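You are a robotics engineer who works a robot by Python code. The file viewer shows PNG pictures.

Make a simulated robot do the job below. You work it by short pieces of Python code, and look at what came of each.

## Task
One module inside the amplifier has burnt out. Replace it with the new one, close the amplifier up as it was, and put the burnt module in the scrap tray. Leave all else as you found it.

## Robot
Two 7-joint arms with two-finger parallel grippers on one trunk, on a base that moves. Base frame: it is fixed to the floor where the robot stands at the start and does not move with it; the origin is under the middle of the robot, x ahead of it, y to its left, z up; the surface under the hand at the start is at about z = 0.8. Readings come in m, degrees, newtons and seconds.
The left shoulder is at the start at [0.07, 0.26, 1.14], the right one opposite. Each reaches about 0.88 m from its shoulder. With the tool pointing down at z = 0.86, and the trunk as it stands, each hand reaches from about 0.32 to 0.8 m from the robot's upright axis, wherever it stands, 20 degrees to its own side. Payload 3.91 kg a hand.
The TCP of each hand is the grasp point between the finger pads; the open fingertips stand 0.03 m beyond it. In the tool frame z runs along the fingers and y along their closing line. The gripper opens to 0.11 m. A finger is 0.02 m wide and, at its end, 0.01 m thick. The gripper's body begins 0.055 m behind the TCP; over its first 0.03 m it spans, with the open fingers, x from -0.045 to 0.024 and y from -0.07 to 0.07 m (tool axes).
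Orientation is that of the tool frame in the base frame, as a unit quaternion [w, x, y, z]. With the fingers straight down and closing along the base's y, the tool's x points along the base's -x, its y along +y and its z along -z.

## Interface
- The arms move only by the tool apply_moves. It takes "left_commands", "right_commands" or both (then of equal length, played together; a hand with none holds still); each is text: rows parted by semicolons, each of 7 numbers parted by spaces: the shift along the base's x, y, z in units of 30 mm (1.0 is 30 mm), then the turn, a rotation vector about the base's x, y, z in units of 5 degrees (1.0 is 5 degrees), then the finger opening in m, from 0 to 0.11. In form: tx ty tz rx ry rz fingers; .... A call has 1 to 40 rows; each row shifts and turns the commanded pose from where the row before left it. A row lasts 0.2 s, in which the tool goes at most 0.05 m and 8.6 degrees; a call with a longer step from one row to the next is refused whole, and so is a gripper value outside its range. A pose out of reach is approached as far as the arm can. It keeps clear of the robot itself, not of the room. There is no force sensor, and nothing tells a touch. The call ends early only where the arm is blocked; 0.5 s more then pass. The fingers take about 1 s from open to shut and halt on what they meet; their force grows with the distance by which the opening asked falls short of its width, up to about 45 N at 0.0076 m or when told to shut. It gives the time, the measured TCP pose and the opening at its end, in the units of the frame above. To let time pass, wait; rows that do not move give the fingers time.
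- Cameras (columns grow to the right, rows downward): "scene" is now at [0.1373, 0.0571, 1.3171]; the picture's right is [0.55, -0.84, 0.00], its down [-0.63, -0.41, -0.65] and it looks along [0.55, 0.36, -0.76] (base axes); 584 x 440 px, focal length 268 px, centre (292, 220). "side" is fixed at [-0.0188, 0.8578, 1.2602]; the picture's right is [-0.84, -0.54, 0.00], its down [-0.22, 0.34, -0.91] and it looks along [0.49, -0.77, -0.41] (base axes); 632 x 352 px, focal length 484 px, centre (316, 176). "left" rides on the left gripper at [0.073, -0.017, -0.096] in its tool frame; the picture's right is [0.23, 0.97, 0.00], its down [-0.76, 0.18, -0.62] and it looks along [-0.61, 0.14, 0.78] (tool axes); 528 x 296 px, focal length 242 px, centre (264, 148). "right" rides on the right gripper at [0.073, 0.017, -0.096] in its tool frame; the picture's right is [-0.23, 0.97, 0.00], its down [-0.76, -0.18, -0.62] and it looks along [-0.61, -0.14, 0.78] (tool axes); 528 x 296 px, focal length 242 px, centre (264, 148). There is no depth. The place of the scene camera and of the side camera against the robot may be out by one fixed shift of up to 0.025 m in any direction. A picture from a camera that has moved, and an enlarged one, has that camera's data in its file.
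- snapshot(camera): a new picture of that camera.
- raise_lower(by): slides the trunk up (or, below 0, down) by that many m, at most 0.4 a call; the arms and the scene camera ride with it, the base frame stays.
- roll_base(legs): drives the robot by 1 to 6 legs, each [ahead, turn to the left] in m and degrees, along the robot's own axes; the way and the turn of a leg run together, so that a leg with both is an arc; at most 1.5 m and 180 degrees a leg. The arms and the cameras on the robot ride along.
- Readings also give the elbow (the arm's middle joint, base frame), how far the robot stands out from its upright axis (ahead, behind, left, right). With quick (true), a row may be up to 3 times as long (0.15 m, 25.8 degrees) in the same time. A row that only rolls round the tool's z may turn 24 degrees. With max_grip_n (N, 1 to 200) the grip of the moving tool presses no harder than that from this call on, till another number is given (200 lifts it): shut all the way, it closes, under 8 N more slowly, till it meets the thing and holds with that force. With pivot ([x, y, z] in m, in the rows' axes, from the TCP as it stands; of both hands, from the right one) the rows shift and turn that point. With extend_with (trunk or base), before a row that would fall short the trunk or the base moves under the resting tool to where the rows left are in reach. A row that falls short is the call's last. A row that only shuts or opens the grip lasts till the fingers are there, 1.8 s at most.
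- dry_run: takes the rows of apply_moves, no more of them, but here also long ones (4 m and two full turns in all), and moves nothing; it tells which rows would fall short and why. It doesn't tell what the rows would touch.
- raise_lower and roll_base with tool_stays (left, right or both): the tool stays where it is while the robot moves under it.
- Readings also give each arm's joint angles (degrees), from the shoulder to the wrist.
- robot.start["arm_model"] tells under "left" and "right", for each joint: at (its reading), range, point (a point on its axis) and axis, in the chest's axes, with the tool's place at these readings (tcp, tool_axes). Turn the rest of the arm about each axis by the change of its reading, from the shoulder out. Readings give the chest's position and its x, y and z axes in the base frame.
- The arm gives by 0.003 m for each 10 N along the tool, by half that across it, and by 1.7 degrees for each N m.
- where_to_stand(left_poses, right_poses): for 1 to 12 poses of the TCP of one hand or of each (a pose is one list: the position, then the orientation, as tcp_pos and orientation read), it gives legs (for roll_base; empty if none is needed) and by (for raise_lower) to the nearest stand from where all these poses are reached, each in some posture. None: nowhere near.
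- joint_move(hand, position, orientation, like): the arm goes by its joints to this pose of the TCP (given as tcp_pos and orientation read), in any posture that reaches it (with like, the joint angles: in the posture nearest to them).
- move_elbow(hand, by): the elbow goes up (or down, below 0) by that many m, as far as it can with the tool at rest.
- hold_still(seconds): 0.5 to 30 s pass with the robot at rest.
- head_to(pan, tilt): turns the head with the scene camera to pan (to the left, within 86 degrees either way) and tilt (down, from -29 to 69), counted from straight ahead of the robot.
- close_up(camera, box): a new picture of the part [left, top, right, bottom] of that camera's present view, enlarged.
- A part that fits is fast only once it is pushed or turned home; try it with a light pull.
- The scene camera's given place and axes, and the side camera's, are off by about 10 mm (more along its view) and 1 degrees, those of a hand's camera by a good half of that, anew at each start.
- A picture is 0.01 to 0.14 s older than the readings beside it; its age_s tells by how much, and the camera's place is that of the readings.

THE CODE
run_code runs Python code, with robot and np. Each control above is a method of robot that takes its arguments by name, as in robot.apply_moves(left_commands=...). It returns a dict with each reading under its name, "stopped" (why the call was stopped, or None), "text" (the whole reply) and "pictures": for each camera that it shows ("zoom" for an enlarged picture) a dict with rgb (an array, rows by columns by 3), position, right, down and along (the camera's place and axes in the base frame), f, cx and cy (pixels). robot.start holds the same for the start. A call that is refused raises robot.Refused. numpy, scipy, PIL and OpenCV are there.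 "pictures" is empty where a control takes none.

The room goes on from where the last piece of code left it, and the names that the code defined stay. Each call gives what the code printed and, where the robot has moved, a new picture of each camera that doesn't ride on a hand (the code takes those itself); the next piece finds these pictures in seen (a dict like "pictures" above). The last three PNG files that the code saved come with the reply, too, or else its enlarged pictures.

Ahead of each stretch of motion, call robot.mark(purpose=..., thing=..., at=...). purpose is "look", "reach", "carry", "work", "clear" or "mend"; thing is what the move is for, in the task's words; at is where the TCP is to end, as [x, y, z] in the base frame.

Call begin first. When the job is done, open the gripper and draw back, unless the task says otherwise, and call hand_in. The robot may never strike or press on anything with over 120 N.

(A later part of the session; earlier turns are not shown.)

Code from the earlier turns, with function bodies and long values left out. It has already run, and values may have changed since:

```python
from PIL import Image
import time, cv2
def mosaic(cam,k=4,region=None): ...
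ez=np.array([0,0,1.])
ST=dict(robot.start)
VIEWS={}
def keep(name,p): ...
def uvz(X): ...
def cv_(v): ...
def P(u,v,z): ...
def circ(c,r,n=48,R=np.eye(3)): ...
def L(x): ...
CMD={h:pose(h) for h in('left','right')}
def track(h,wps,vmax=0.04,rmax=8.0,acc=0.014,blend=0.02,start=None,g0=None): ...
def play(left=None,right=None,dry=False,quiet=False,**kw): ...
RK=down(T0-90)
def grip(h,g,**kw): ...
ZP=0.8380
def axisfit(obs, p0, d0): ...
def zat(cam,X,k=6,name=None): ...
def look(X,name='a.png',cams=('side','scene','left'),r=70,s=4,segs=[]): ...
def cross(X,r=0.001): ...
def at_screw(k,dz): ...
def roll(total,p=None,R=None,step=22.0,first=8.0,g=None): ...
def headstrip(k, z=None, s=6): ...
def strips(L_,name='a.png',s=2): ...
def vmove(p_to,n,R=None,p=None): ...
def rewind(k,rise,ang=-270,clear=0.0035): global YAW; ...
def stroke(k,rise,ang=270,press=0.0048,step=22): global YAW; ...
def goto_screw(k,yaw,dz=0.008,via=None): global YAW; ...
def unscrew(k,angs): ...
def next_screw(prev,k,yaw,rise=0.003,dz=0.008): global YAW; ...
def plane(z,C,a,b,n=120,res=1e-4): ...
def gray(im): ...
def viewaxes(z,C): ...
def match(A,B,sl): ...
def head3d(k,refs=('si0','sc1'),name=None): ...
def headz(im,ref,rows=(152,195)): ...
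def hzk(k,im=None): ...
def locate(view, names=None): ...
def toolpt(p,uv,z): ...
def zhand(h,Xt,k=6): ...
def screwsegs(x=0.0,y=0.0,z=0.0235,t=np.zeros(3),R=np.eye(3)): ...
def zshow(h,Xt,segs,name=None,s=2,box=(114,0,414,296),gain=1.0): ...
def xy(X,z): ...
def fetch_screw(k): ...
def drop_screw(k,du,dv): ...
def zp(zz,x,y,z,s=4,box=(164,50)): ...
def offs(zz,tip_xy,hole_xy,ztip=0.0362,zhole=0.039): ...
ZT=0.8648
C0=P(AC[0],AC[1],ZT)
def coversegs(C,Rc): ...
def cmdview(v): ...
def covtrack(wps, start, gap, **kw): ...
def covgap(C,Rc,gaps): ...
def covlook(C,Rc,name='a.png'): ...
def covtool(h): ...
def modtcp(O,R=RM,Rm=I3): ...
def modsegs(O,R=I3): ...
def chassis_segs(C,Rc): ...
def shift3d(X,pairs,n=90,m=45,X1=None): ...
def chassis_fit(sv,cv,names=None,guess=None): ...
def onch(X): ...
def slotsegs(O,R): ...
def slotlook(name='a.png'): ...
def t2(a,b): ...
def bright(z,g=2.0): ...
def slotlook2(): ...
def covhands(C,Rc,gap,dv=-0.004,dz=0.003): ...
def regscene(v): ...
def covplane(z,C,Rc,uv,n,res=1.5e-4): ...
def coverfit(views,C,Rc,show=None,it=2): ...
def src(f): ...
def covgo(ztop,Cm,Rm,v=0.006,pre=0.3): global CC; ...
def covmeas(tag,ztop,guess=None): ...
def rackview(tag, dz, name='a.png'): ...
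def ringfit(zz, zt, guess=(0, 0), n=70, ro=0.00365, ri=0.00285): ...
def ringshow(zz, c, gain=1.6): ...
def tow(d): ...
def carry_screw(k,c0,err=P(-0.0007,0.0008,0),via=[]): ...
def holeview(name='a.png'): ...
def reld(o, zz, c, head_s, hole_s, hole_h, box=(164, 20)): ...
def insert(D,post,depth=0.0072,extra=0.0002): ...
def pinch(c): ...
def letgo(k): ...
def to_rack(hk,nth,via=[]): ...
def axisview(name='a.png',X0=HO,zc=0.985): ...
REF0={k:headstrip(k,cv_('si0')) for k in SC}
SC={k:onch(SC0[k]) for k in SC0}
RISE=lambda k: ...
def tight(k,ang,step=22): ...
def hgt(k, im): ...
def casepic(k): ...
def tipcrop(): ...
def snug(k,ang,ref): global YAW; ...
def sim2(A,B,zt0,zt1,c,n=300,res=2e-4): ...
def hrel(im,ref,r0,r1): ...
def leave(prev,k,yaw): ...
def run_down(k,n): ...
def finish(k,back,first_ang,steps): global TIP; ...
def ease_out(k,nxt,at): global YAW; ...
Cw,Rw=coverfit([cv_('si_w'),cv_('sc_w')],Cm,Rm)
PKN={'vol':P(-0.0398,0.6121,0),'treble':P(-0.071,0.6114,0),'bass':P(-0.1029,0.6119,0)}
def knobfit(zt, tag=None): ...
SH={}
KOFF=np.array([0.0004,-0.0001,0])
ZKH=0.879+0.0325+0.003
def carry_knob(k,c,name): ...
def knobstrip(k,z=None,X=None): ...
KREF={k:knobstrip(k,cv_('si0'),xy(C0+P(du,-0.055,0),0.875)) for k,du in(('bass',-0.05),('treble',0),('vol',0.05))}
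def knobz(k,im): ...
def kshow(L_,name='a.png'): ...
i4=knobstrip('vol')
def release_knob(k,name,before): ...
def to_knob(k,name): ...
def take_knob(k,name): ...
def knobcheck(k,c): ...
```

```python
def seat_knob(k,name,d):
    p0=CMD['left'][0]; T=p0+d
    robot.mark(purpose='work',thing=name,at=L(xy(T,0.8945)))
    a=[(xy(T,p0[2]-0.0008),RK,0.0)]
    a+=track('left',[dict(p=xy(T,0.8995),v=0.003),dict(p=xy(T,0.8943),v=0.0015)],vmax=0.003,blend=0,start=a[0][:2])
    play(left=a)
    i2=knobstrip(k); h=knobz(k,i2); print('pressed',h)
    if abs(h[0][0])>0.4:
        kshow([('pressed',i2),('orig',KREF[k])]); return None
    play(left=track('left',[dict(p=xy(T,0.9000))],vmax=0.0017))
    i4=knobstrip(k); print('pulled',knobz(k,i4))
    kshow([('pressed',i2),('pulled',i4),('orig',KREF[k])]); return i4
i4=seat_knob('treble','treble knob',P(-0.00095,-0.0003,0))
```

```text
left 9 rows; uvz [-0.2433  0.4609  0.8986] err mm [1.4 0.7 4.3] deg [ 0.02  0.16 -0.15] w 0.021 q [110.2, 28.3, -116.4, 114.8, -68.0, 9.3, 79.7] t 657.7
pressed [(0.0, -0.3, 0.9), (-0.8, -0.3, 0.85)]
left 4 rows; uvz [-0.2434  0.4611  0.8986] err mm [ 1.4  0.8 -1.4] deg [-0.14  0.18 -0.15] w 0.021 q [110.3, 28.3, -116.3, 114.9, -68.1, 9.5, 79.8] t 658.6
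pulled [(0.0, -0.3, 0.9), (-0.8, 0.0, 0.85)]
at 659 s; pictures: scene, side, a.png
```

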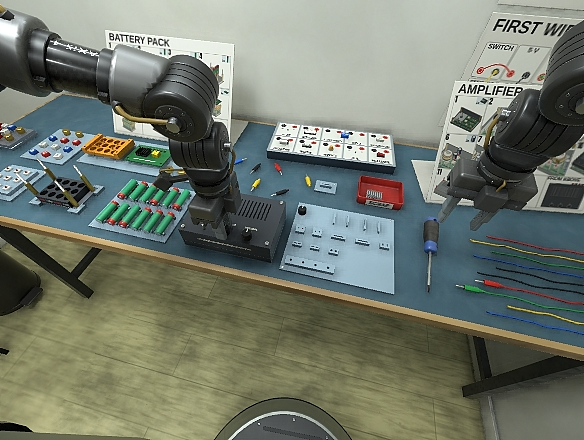

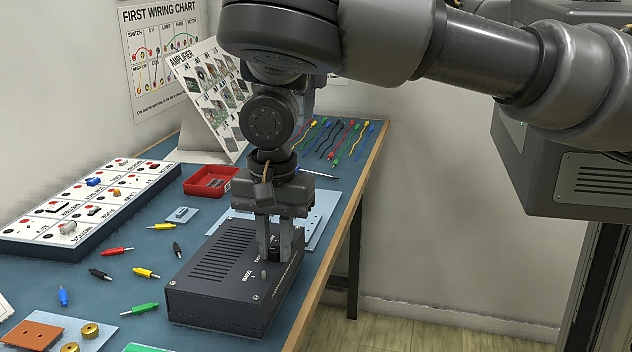

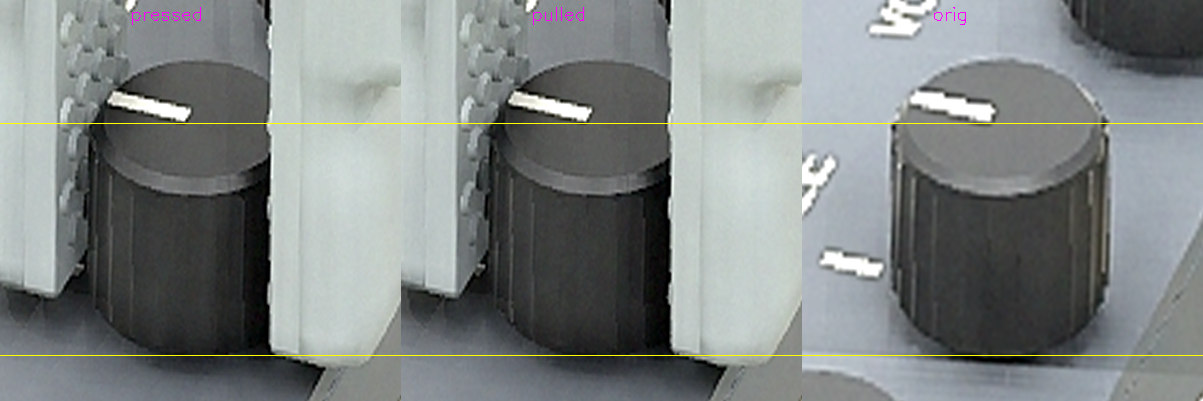

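```python
release_knob('treble','treble knob',i4)
c=to_knob('bass','bass knob')
assert np.abs(c[:2]).max()<0.002
grip('left',0.0,max_grip_n=30)
assert 0.020<ST['left_grip_width']<0.0225
try: c,im=knobfit(ZP-0.8225)
except Exception as e: print('no fit',e)
c[1]=-0.0002
p0=CMD['left'][0]; T=xy(SH['bass']-tow(c+KOFF)+P(-0.0006,-0.0001,0),ZKH)
robot.mark(purpose='carry',thing='bass knob',at=L(xy(T,0.898)))
play(left=track('left',[dict(p=xy(p0,0.862),v=0.012),dict(p=xy(p0,0.936),v=0.03),dict(p=xy(T,0.936)),dict(p=T,v=0.008)],vmax=0.035,acc=0.008,blend=0.008))
knobcheck('bass',c)
```

```text
left 1 rows; uvz [-0.2451  0.4594  0.9008] err mm [-0.4 -0.8  0.8] deg [-0.14  0.18 -0.15] w 0.0361 q [110.4, 28.4, -116.2, 114.9, -68.2, 9.8, 79.7] t 659.2
free [(0.0, -0.3, 0.9), (-0.8, 0.0, 0.87)]
left 15 rows; uvz [-0.1019  0.6127  0.8379] err mm [ 1.   0.8 -0.1] deg [-0.23  0.12 -0.15] w 0.0361 q [99.3, -4.3, -124.0, 60.2, -63.5, 24.8, 63.0] t 662.7
knob in tool mm [ 0.94  0.38 15.5 ] pointer deg 0.0 size [  21   85 1686]
left 1 rows; uvz [-0.1031  0.6104  0.8387] err mm [-0.2 -1.5  0.7] deg [ 0.37  0.27 -0.15] w 0.021 q [99.4, -4.1, -123.7, 61.0, -63.5, 23.9, 63.6] t 663.9
knob in tool mm [ 1.47 -0.44 15.5 ] pointer deg 0.2 size [  21   84 1603]
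left 17 rows; uvz [-0.2933  0.4618  0.9142] err mm [-0.6  1.5 -0.3] deg [-0.23  0.12 -0.15] w 0.021 q [113.2, 34.9, -117.7, 115.1, -69.7, 11.4, 73.0] t 667.7
at 668 s; pictures: scene, side, c.png, a.png, b.png
```

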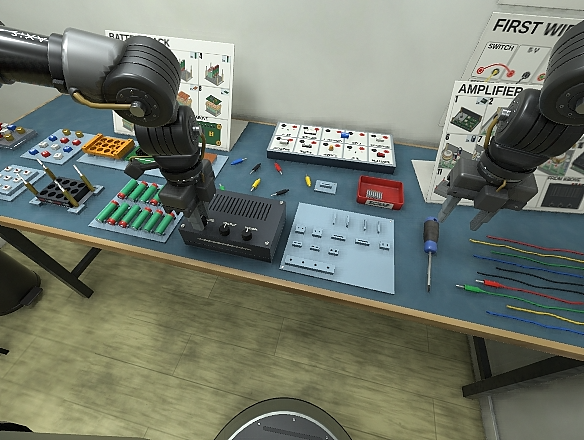

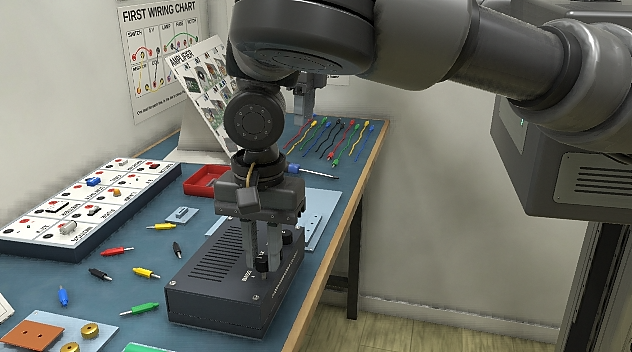

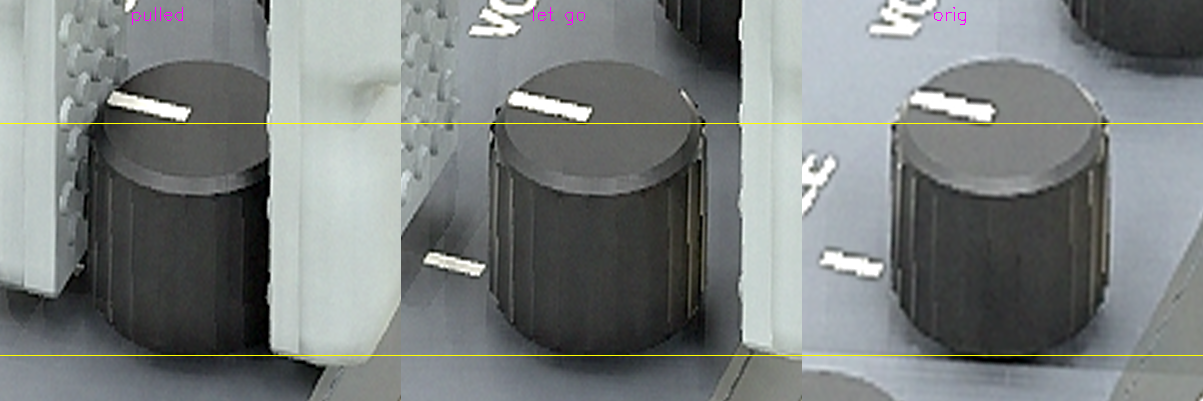

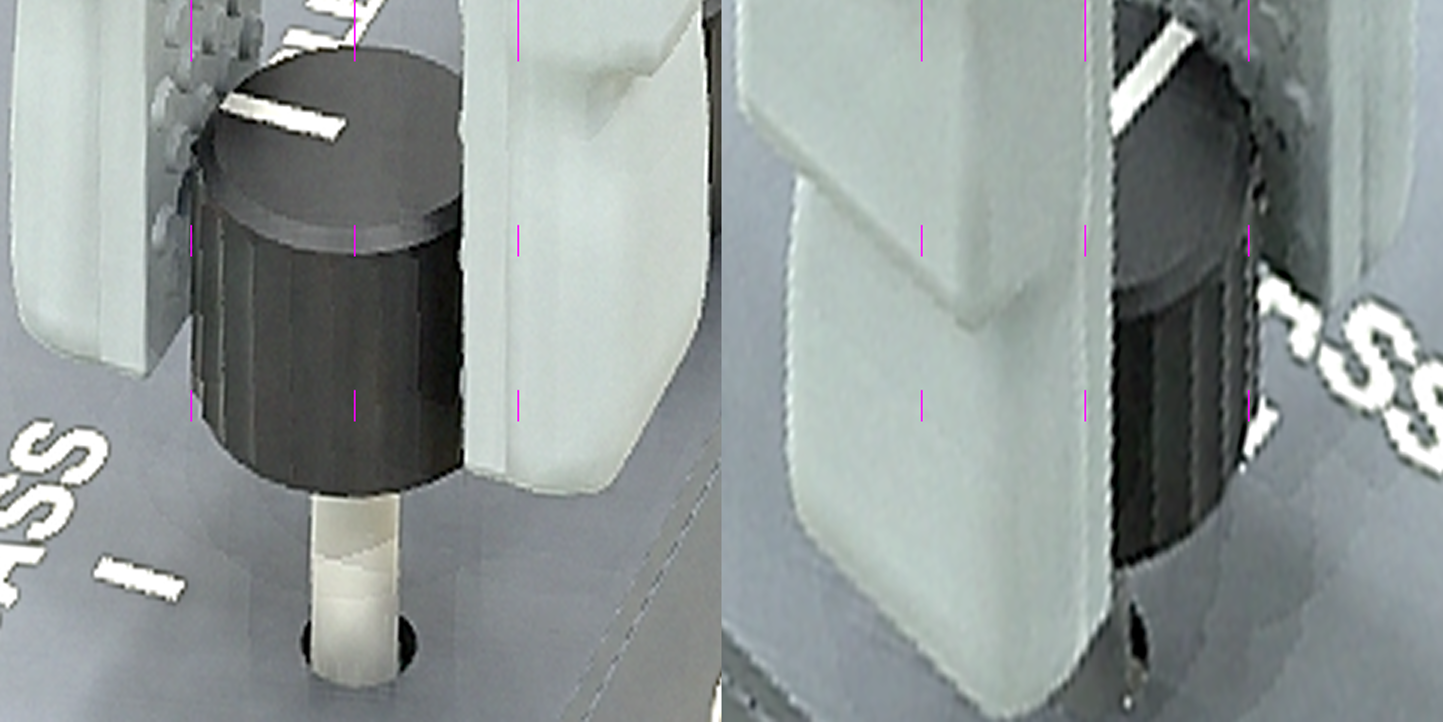

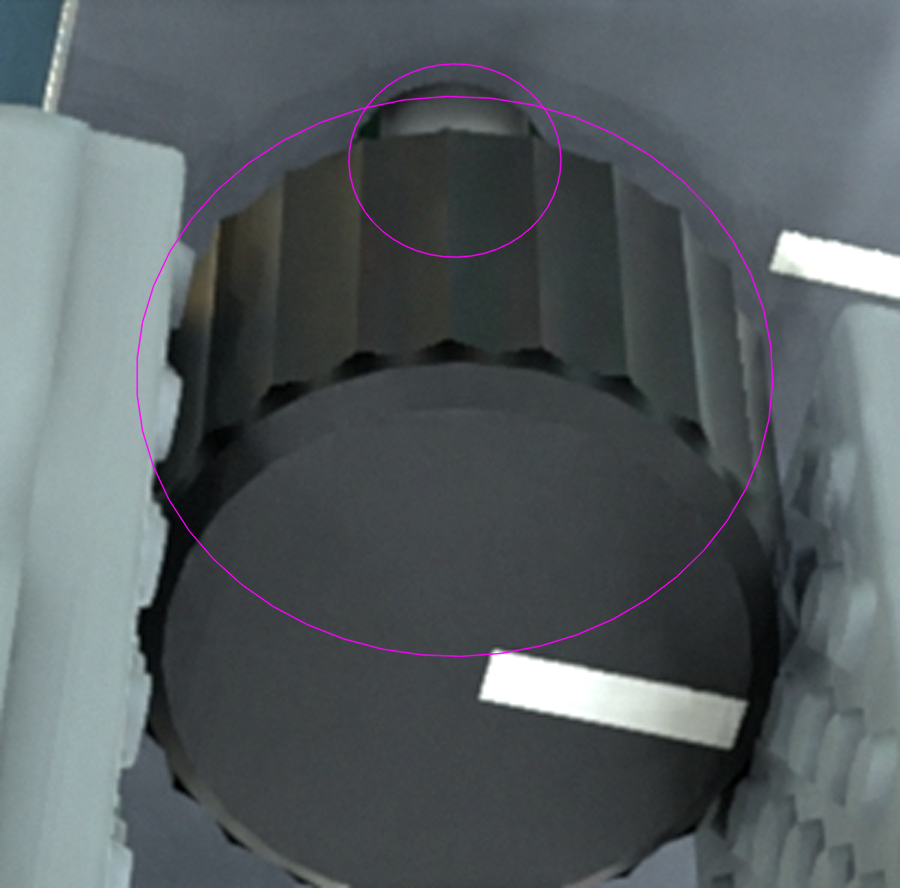

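```python
i4=seat_knob('bass','bass knob',P(-0.0002,-0.0001,0))
```

```text
left 9 rows; uvz [-0.2934  0.4607  0.8994] err mm [-0.5  0.6  5.1] deg [ 0.21  0.3  -0.15] w 0.021 q [111.2, 34.8, -118.1, 114.8, -69.1, 9.1, 72.8] t 669.7
pressed [(0.0, -0.3, 0.91), (-0.4, 0.1, 0.91)]
left 4 rows; uvz [-0.2934  0.4608  0.8994] err mm [-0.4  0.7 -0.6] deg [ 0.05  0.32 -0.15] w 0.021 q [111.2, 34.9, -118.0, 114.9, -69.2, 9.3, 72.9] t 670.6
pulled [(0.0, -0.4, 0.9), (-0.4, -0.5, 0.91)]
at 671 s; pictures: scene, side, a.png
```

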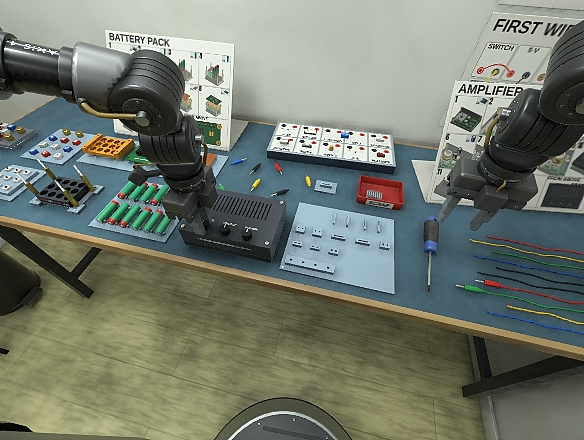

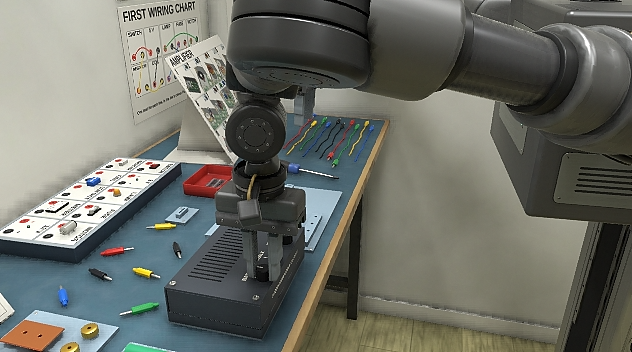

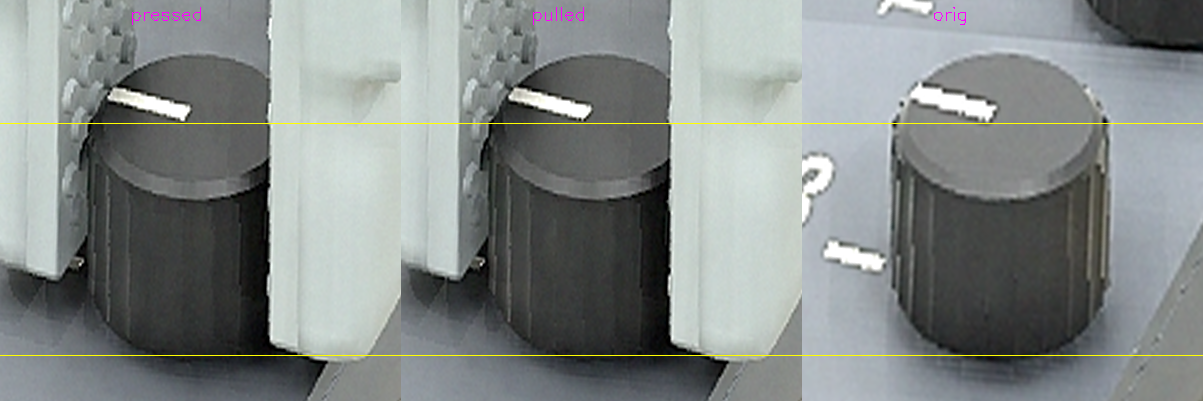

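```python
release_knob('bass','bass knob',i4)
p0=CMD['left'][0]; E=P(-0.37,0.41,1.04)
robot.mark(purpose='clear',thing='amplifier',at=L(E))
play(left=track('left',[dict(p=xy(p0,0.918),v=0.012),dict(p=xy(p0,0.96),v=0.028,g=0.05),dict(p=E,g=0.09)],vmax=0.035,acc=0.01,blend=0.012),max_grip_n=200)
keep('si_z',mosaic('side',4)); keep('sc_z',mosaic('scene',4))
A=VIEWS['si0']['rgb']; B=VIEWS['si_z']['rgb']
Image.fromarray(cv2.resize(np.vstack([A[500:,:1600],B[500:,:1600]]),None,fx=0.8,fy=0.8,interpolation=cv2.INTER_AREA)).save('a.png')
A=VIEWS['sc1']['rgb']; B=VIEWS['sc_z']['rgb']
Image.fromarray(cv2.resize(np.vstack([A[300:1400],B[300:1400]]),None,fx=0.65,fy=0.65,interpolation=cv2.INTER_AREA)).save('b.png')
```

```text
left 1 rows; uvz [-0.2918  0.4615  0.901 ] err mm [1.1 1.4 1. ] deg [ 0.05  0.32 -0.25] w 0.036 q [111.4, 34.8, -117.9, 114.9, -69.2, 9.5, 72.9] t 671.3
free [(-0.1, -0.2, 0.92), (-0.5, -0.1, 0.91)]
left 9 rows; uvz [-0.3695  0.4105  1.0415] err mm [0.5 0.5 1.5] deg [ 0.3   0.36 -0.25] w 0.0902 q [138.2, 45.5, -125.5, 121.7, -74.7, 27.5, 65.0] t 673.6
at 674 s; pictures: scene, side, c.png, a.png, b.png
```

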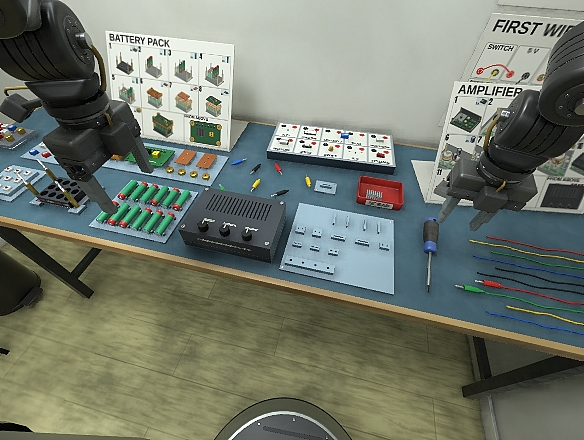

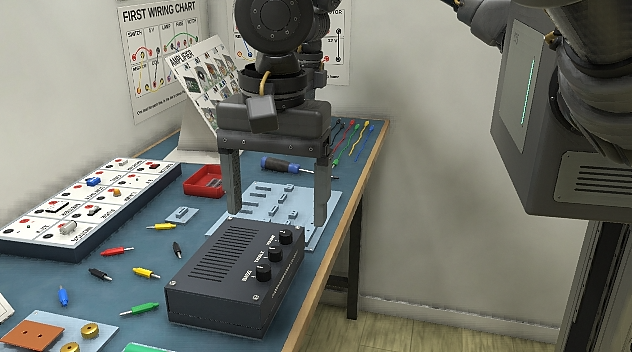

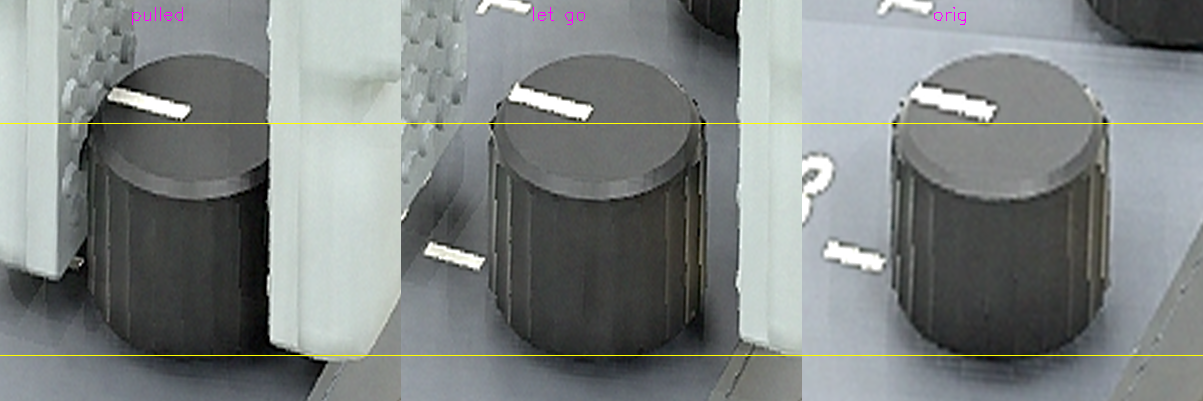

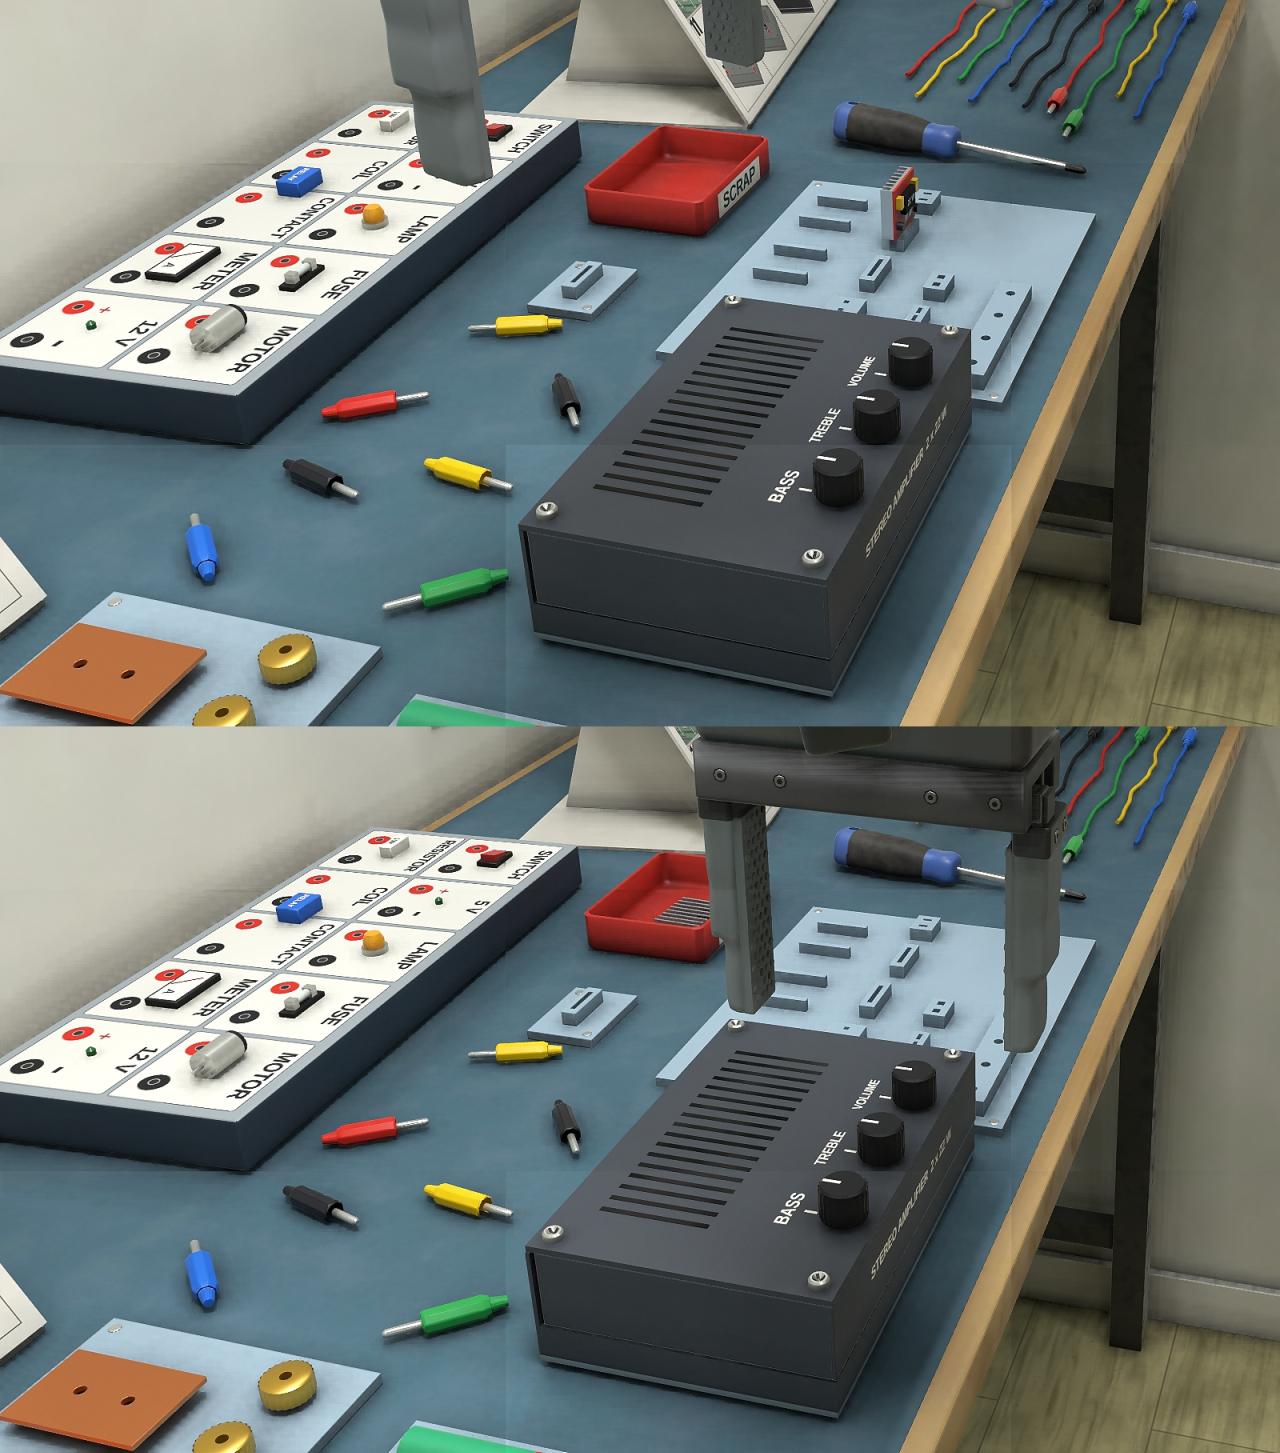

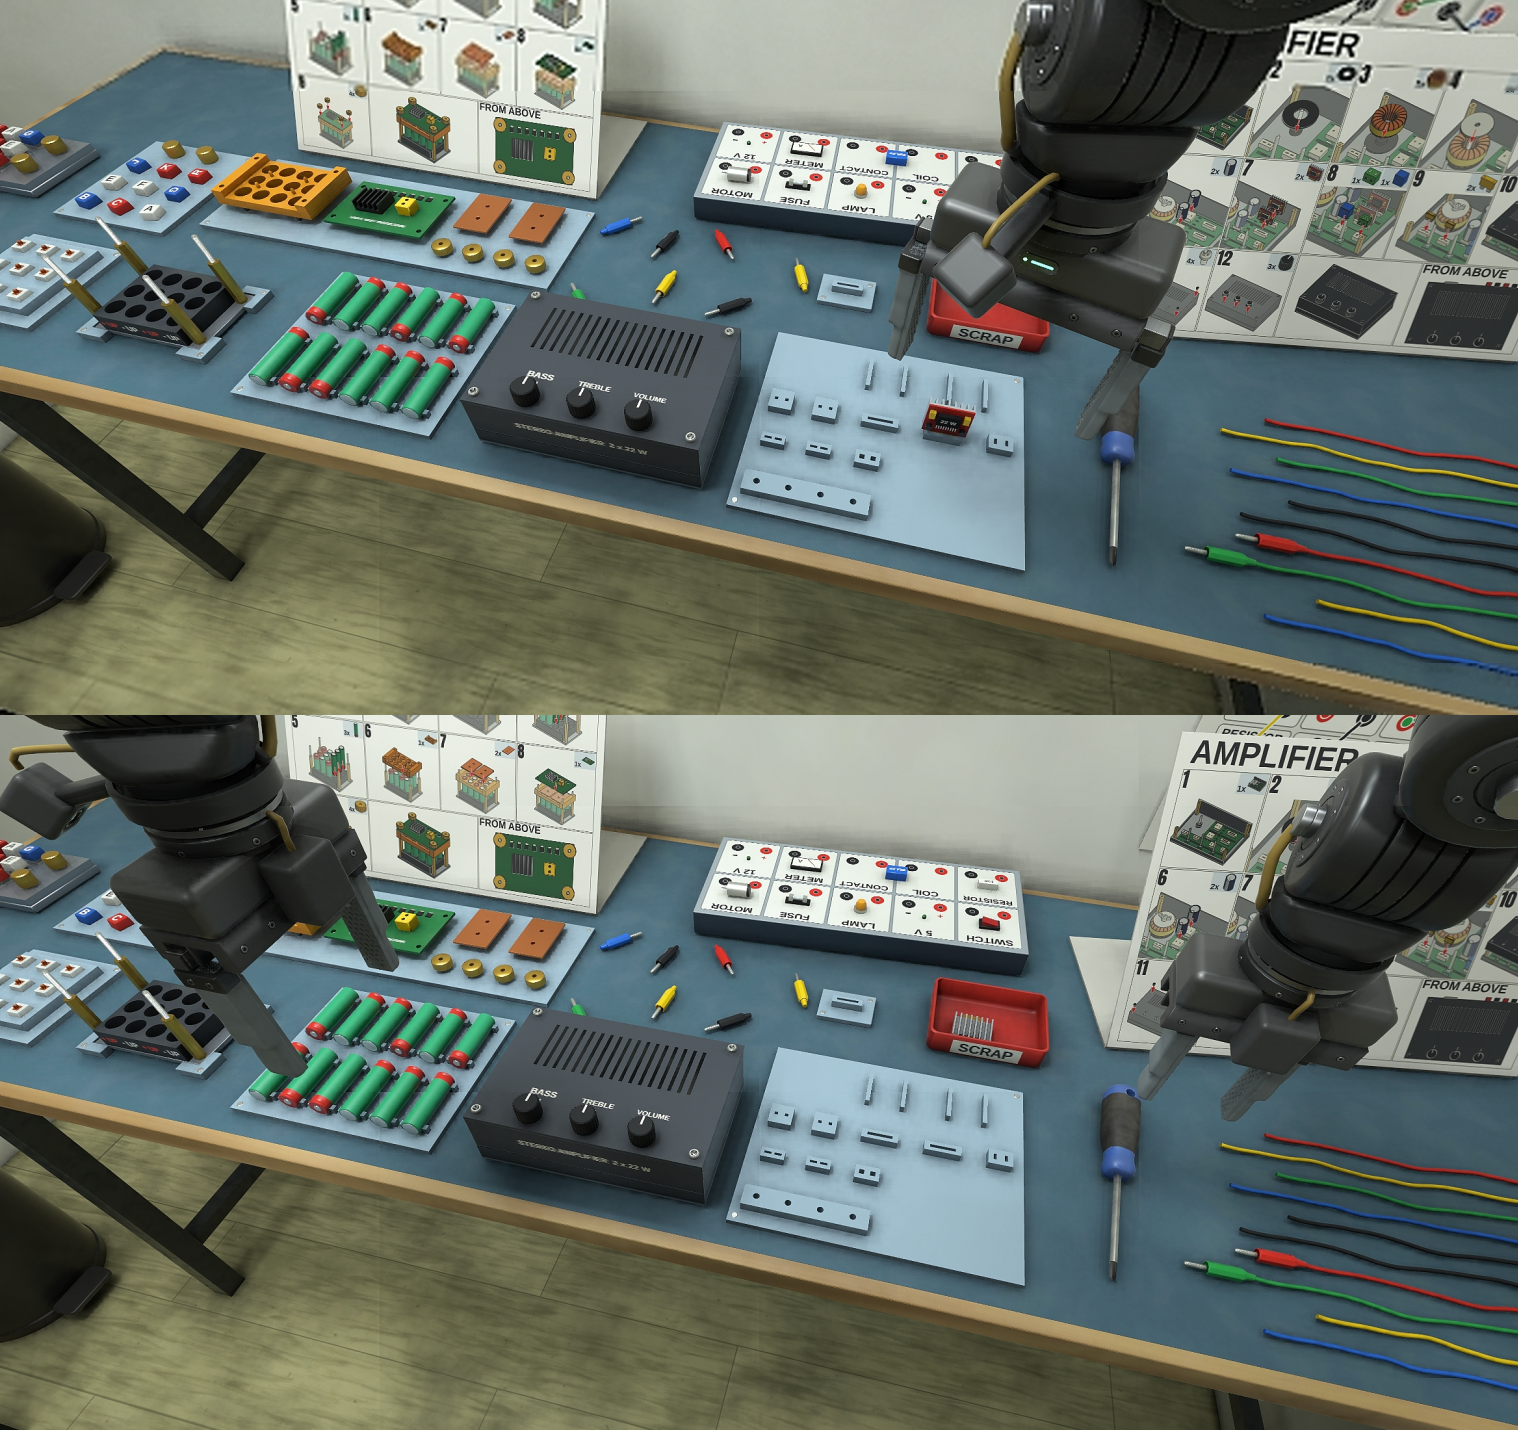

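```python
keep('si_y',mosaic('side',6,(158,175,340,352))); keep('sc_y',mosaic('scene',6,(170,160,365,290))); regscene('sc_y')
Cz,Rz_=coverfit([cv_('si_y'),cv_('sc_y')],Cw,Rw); print('from the start mm',np.round(uvz(Cz-C0)*1000,1))
now={k:headstrip(k) for k in SC}
print('screw heads vs start',{k:[float(x) for x in headz(now[k],REF0[k],(150,200))] for k in SC})
print('knobs vs start',{k:knobz(k,knobstrip(k))[0] for k in SH})
z=zat('scene',Cz+P(0.02,0.0,0),4); z2=zat('scene',P(0.09,0.68,0.81),6)
Image.fromarray(np.hstack([bright(z,1.6)['rgb'],z2['rgb']])).save('a.png')
```

```text
sc_y median shift [ 0.4508 -0.0837] 13 of 13
patches [9, 9] rms 0.06 mm C [-0.2438  0.515   0.8648] rot uvz deg [-0.066  -0.002  -0.0651]
from the start mm [ 3.6 -1.3  0. ]
screw heads vs start {'FR': [-0.2, -0.1, 0.92], 'BR': [0.0, 0.2, 0.97], 'BL': [0.1, 0.1, 0.91], 'FL': [-0.1, -0.3, 0.89]}
knobs vs start {'bass': (0.0, -0.3, 0.91), 'treble': (0.0, -0.3, 0.89), 'vol': (-0.1, 0.0, 0.86)}
at 674 s; pictures: a.png
```

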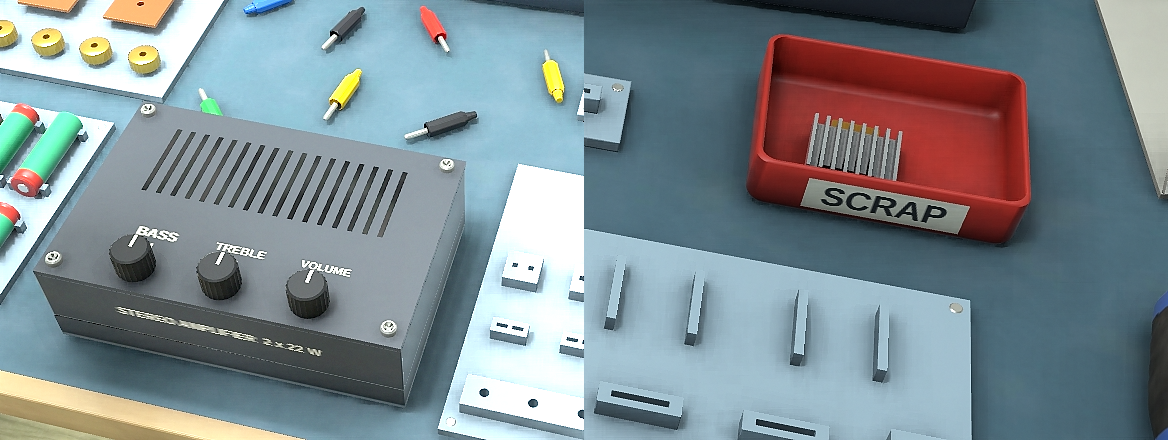

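Request:
hand_in()

```text
Handed in.
```

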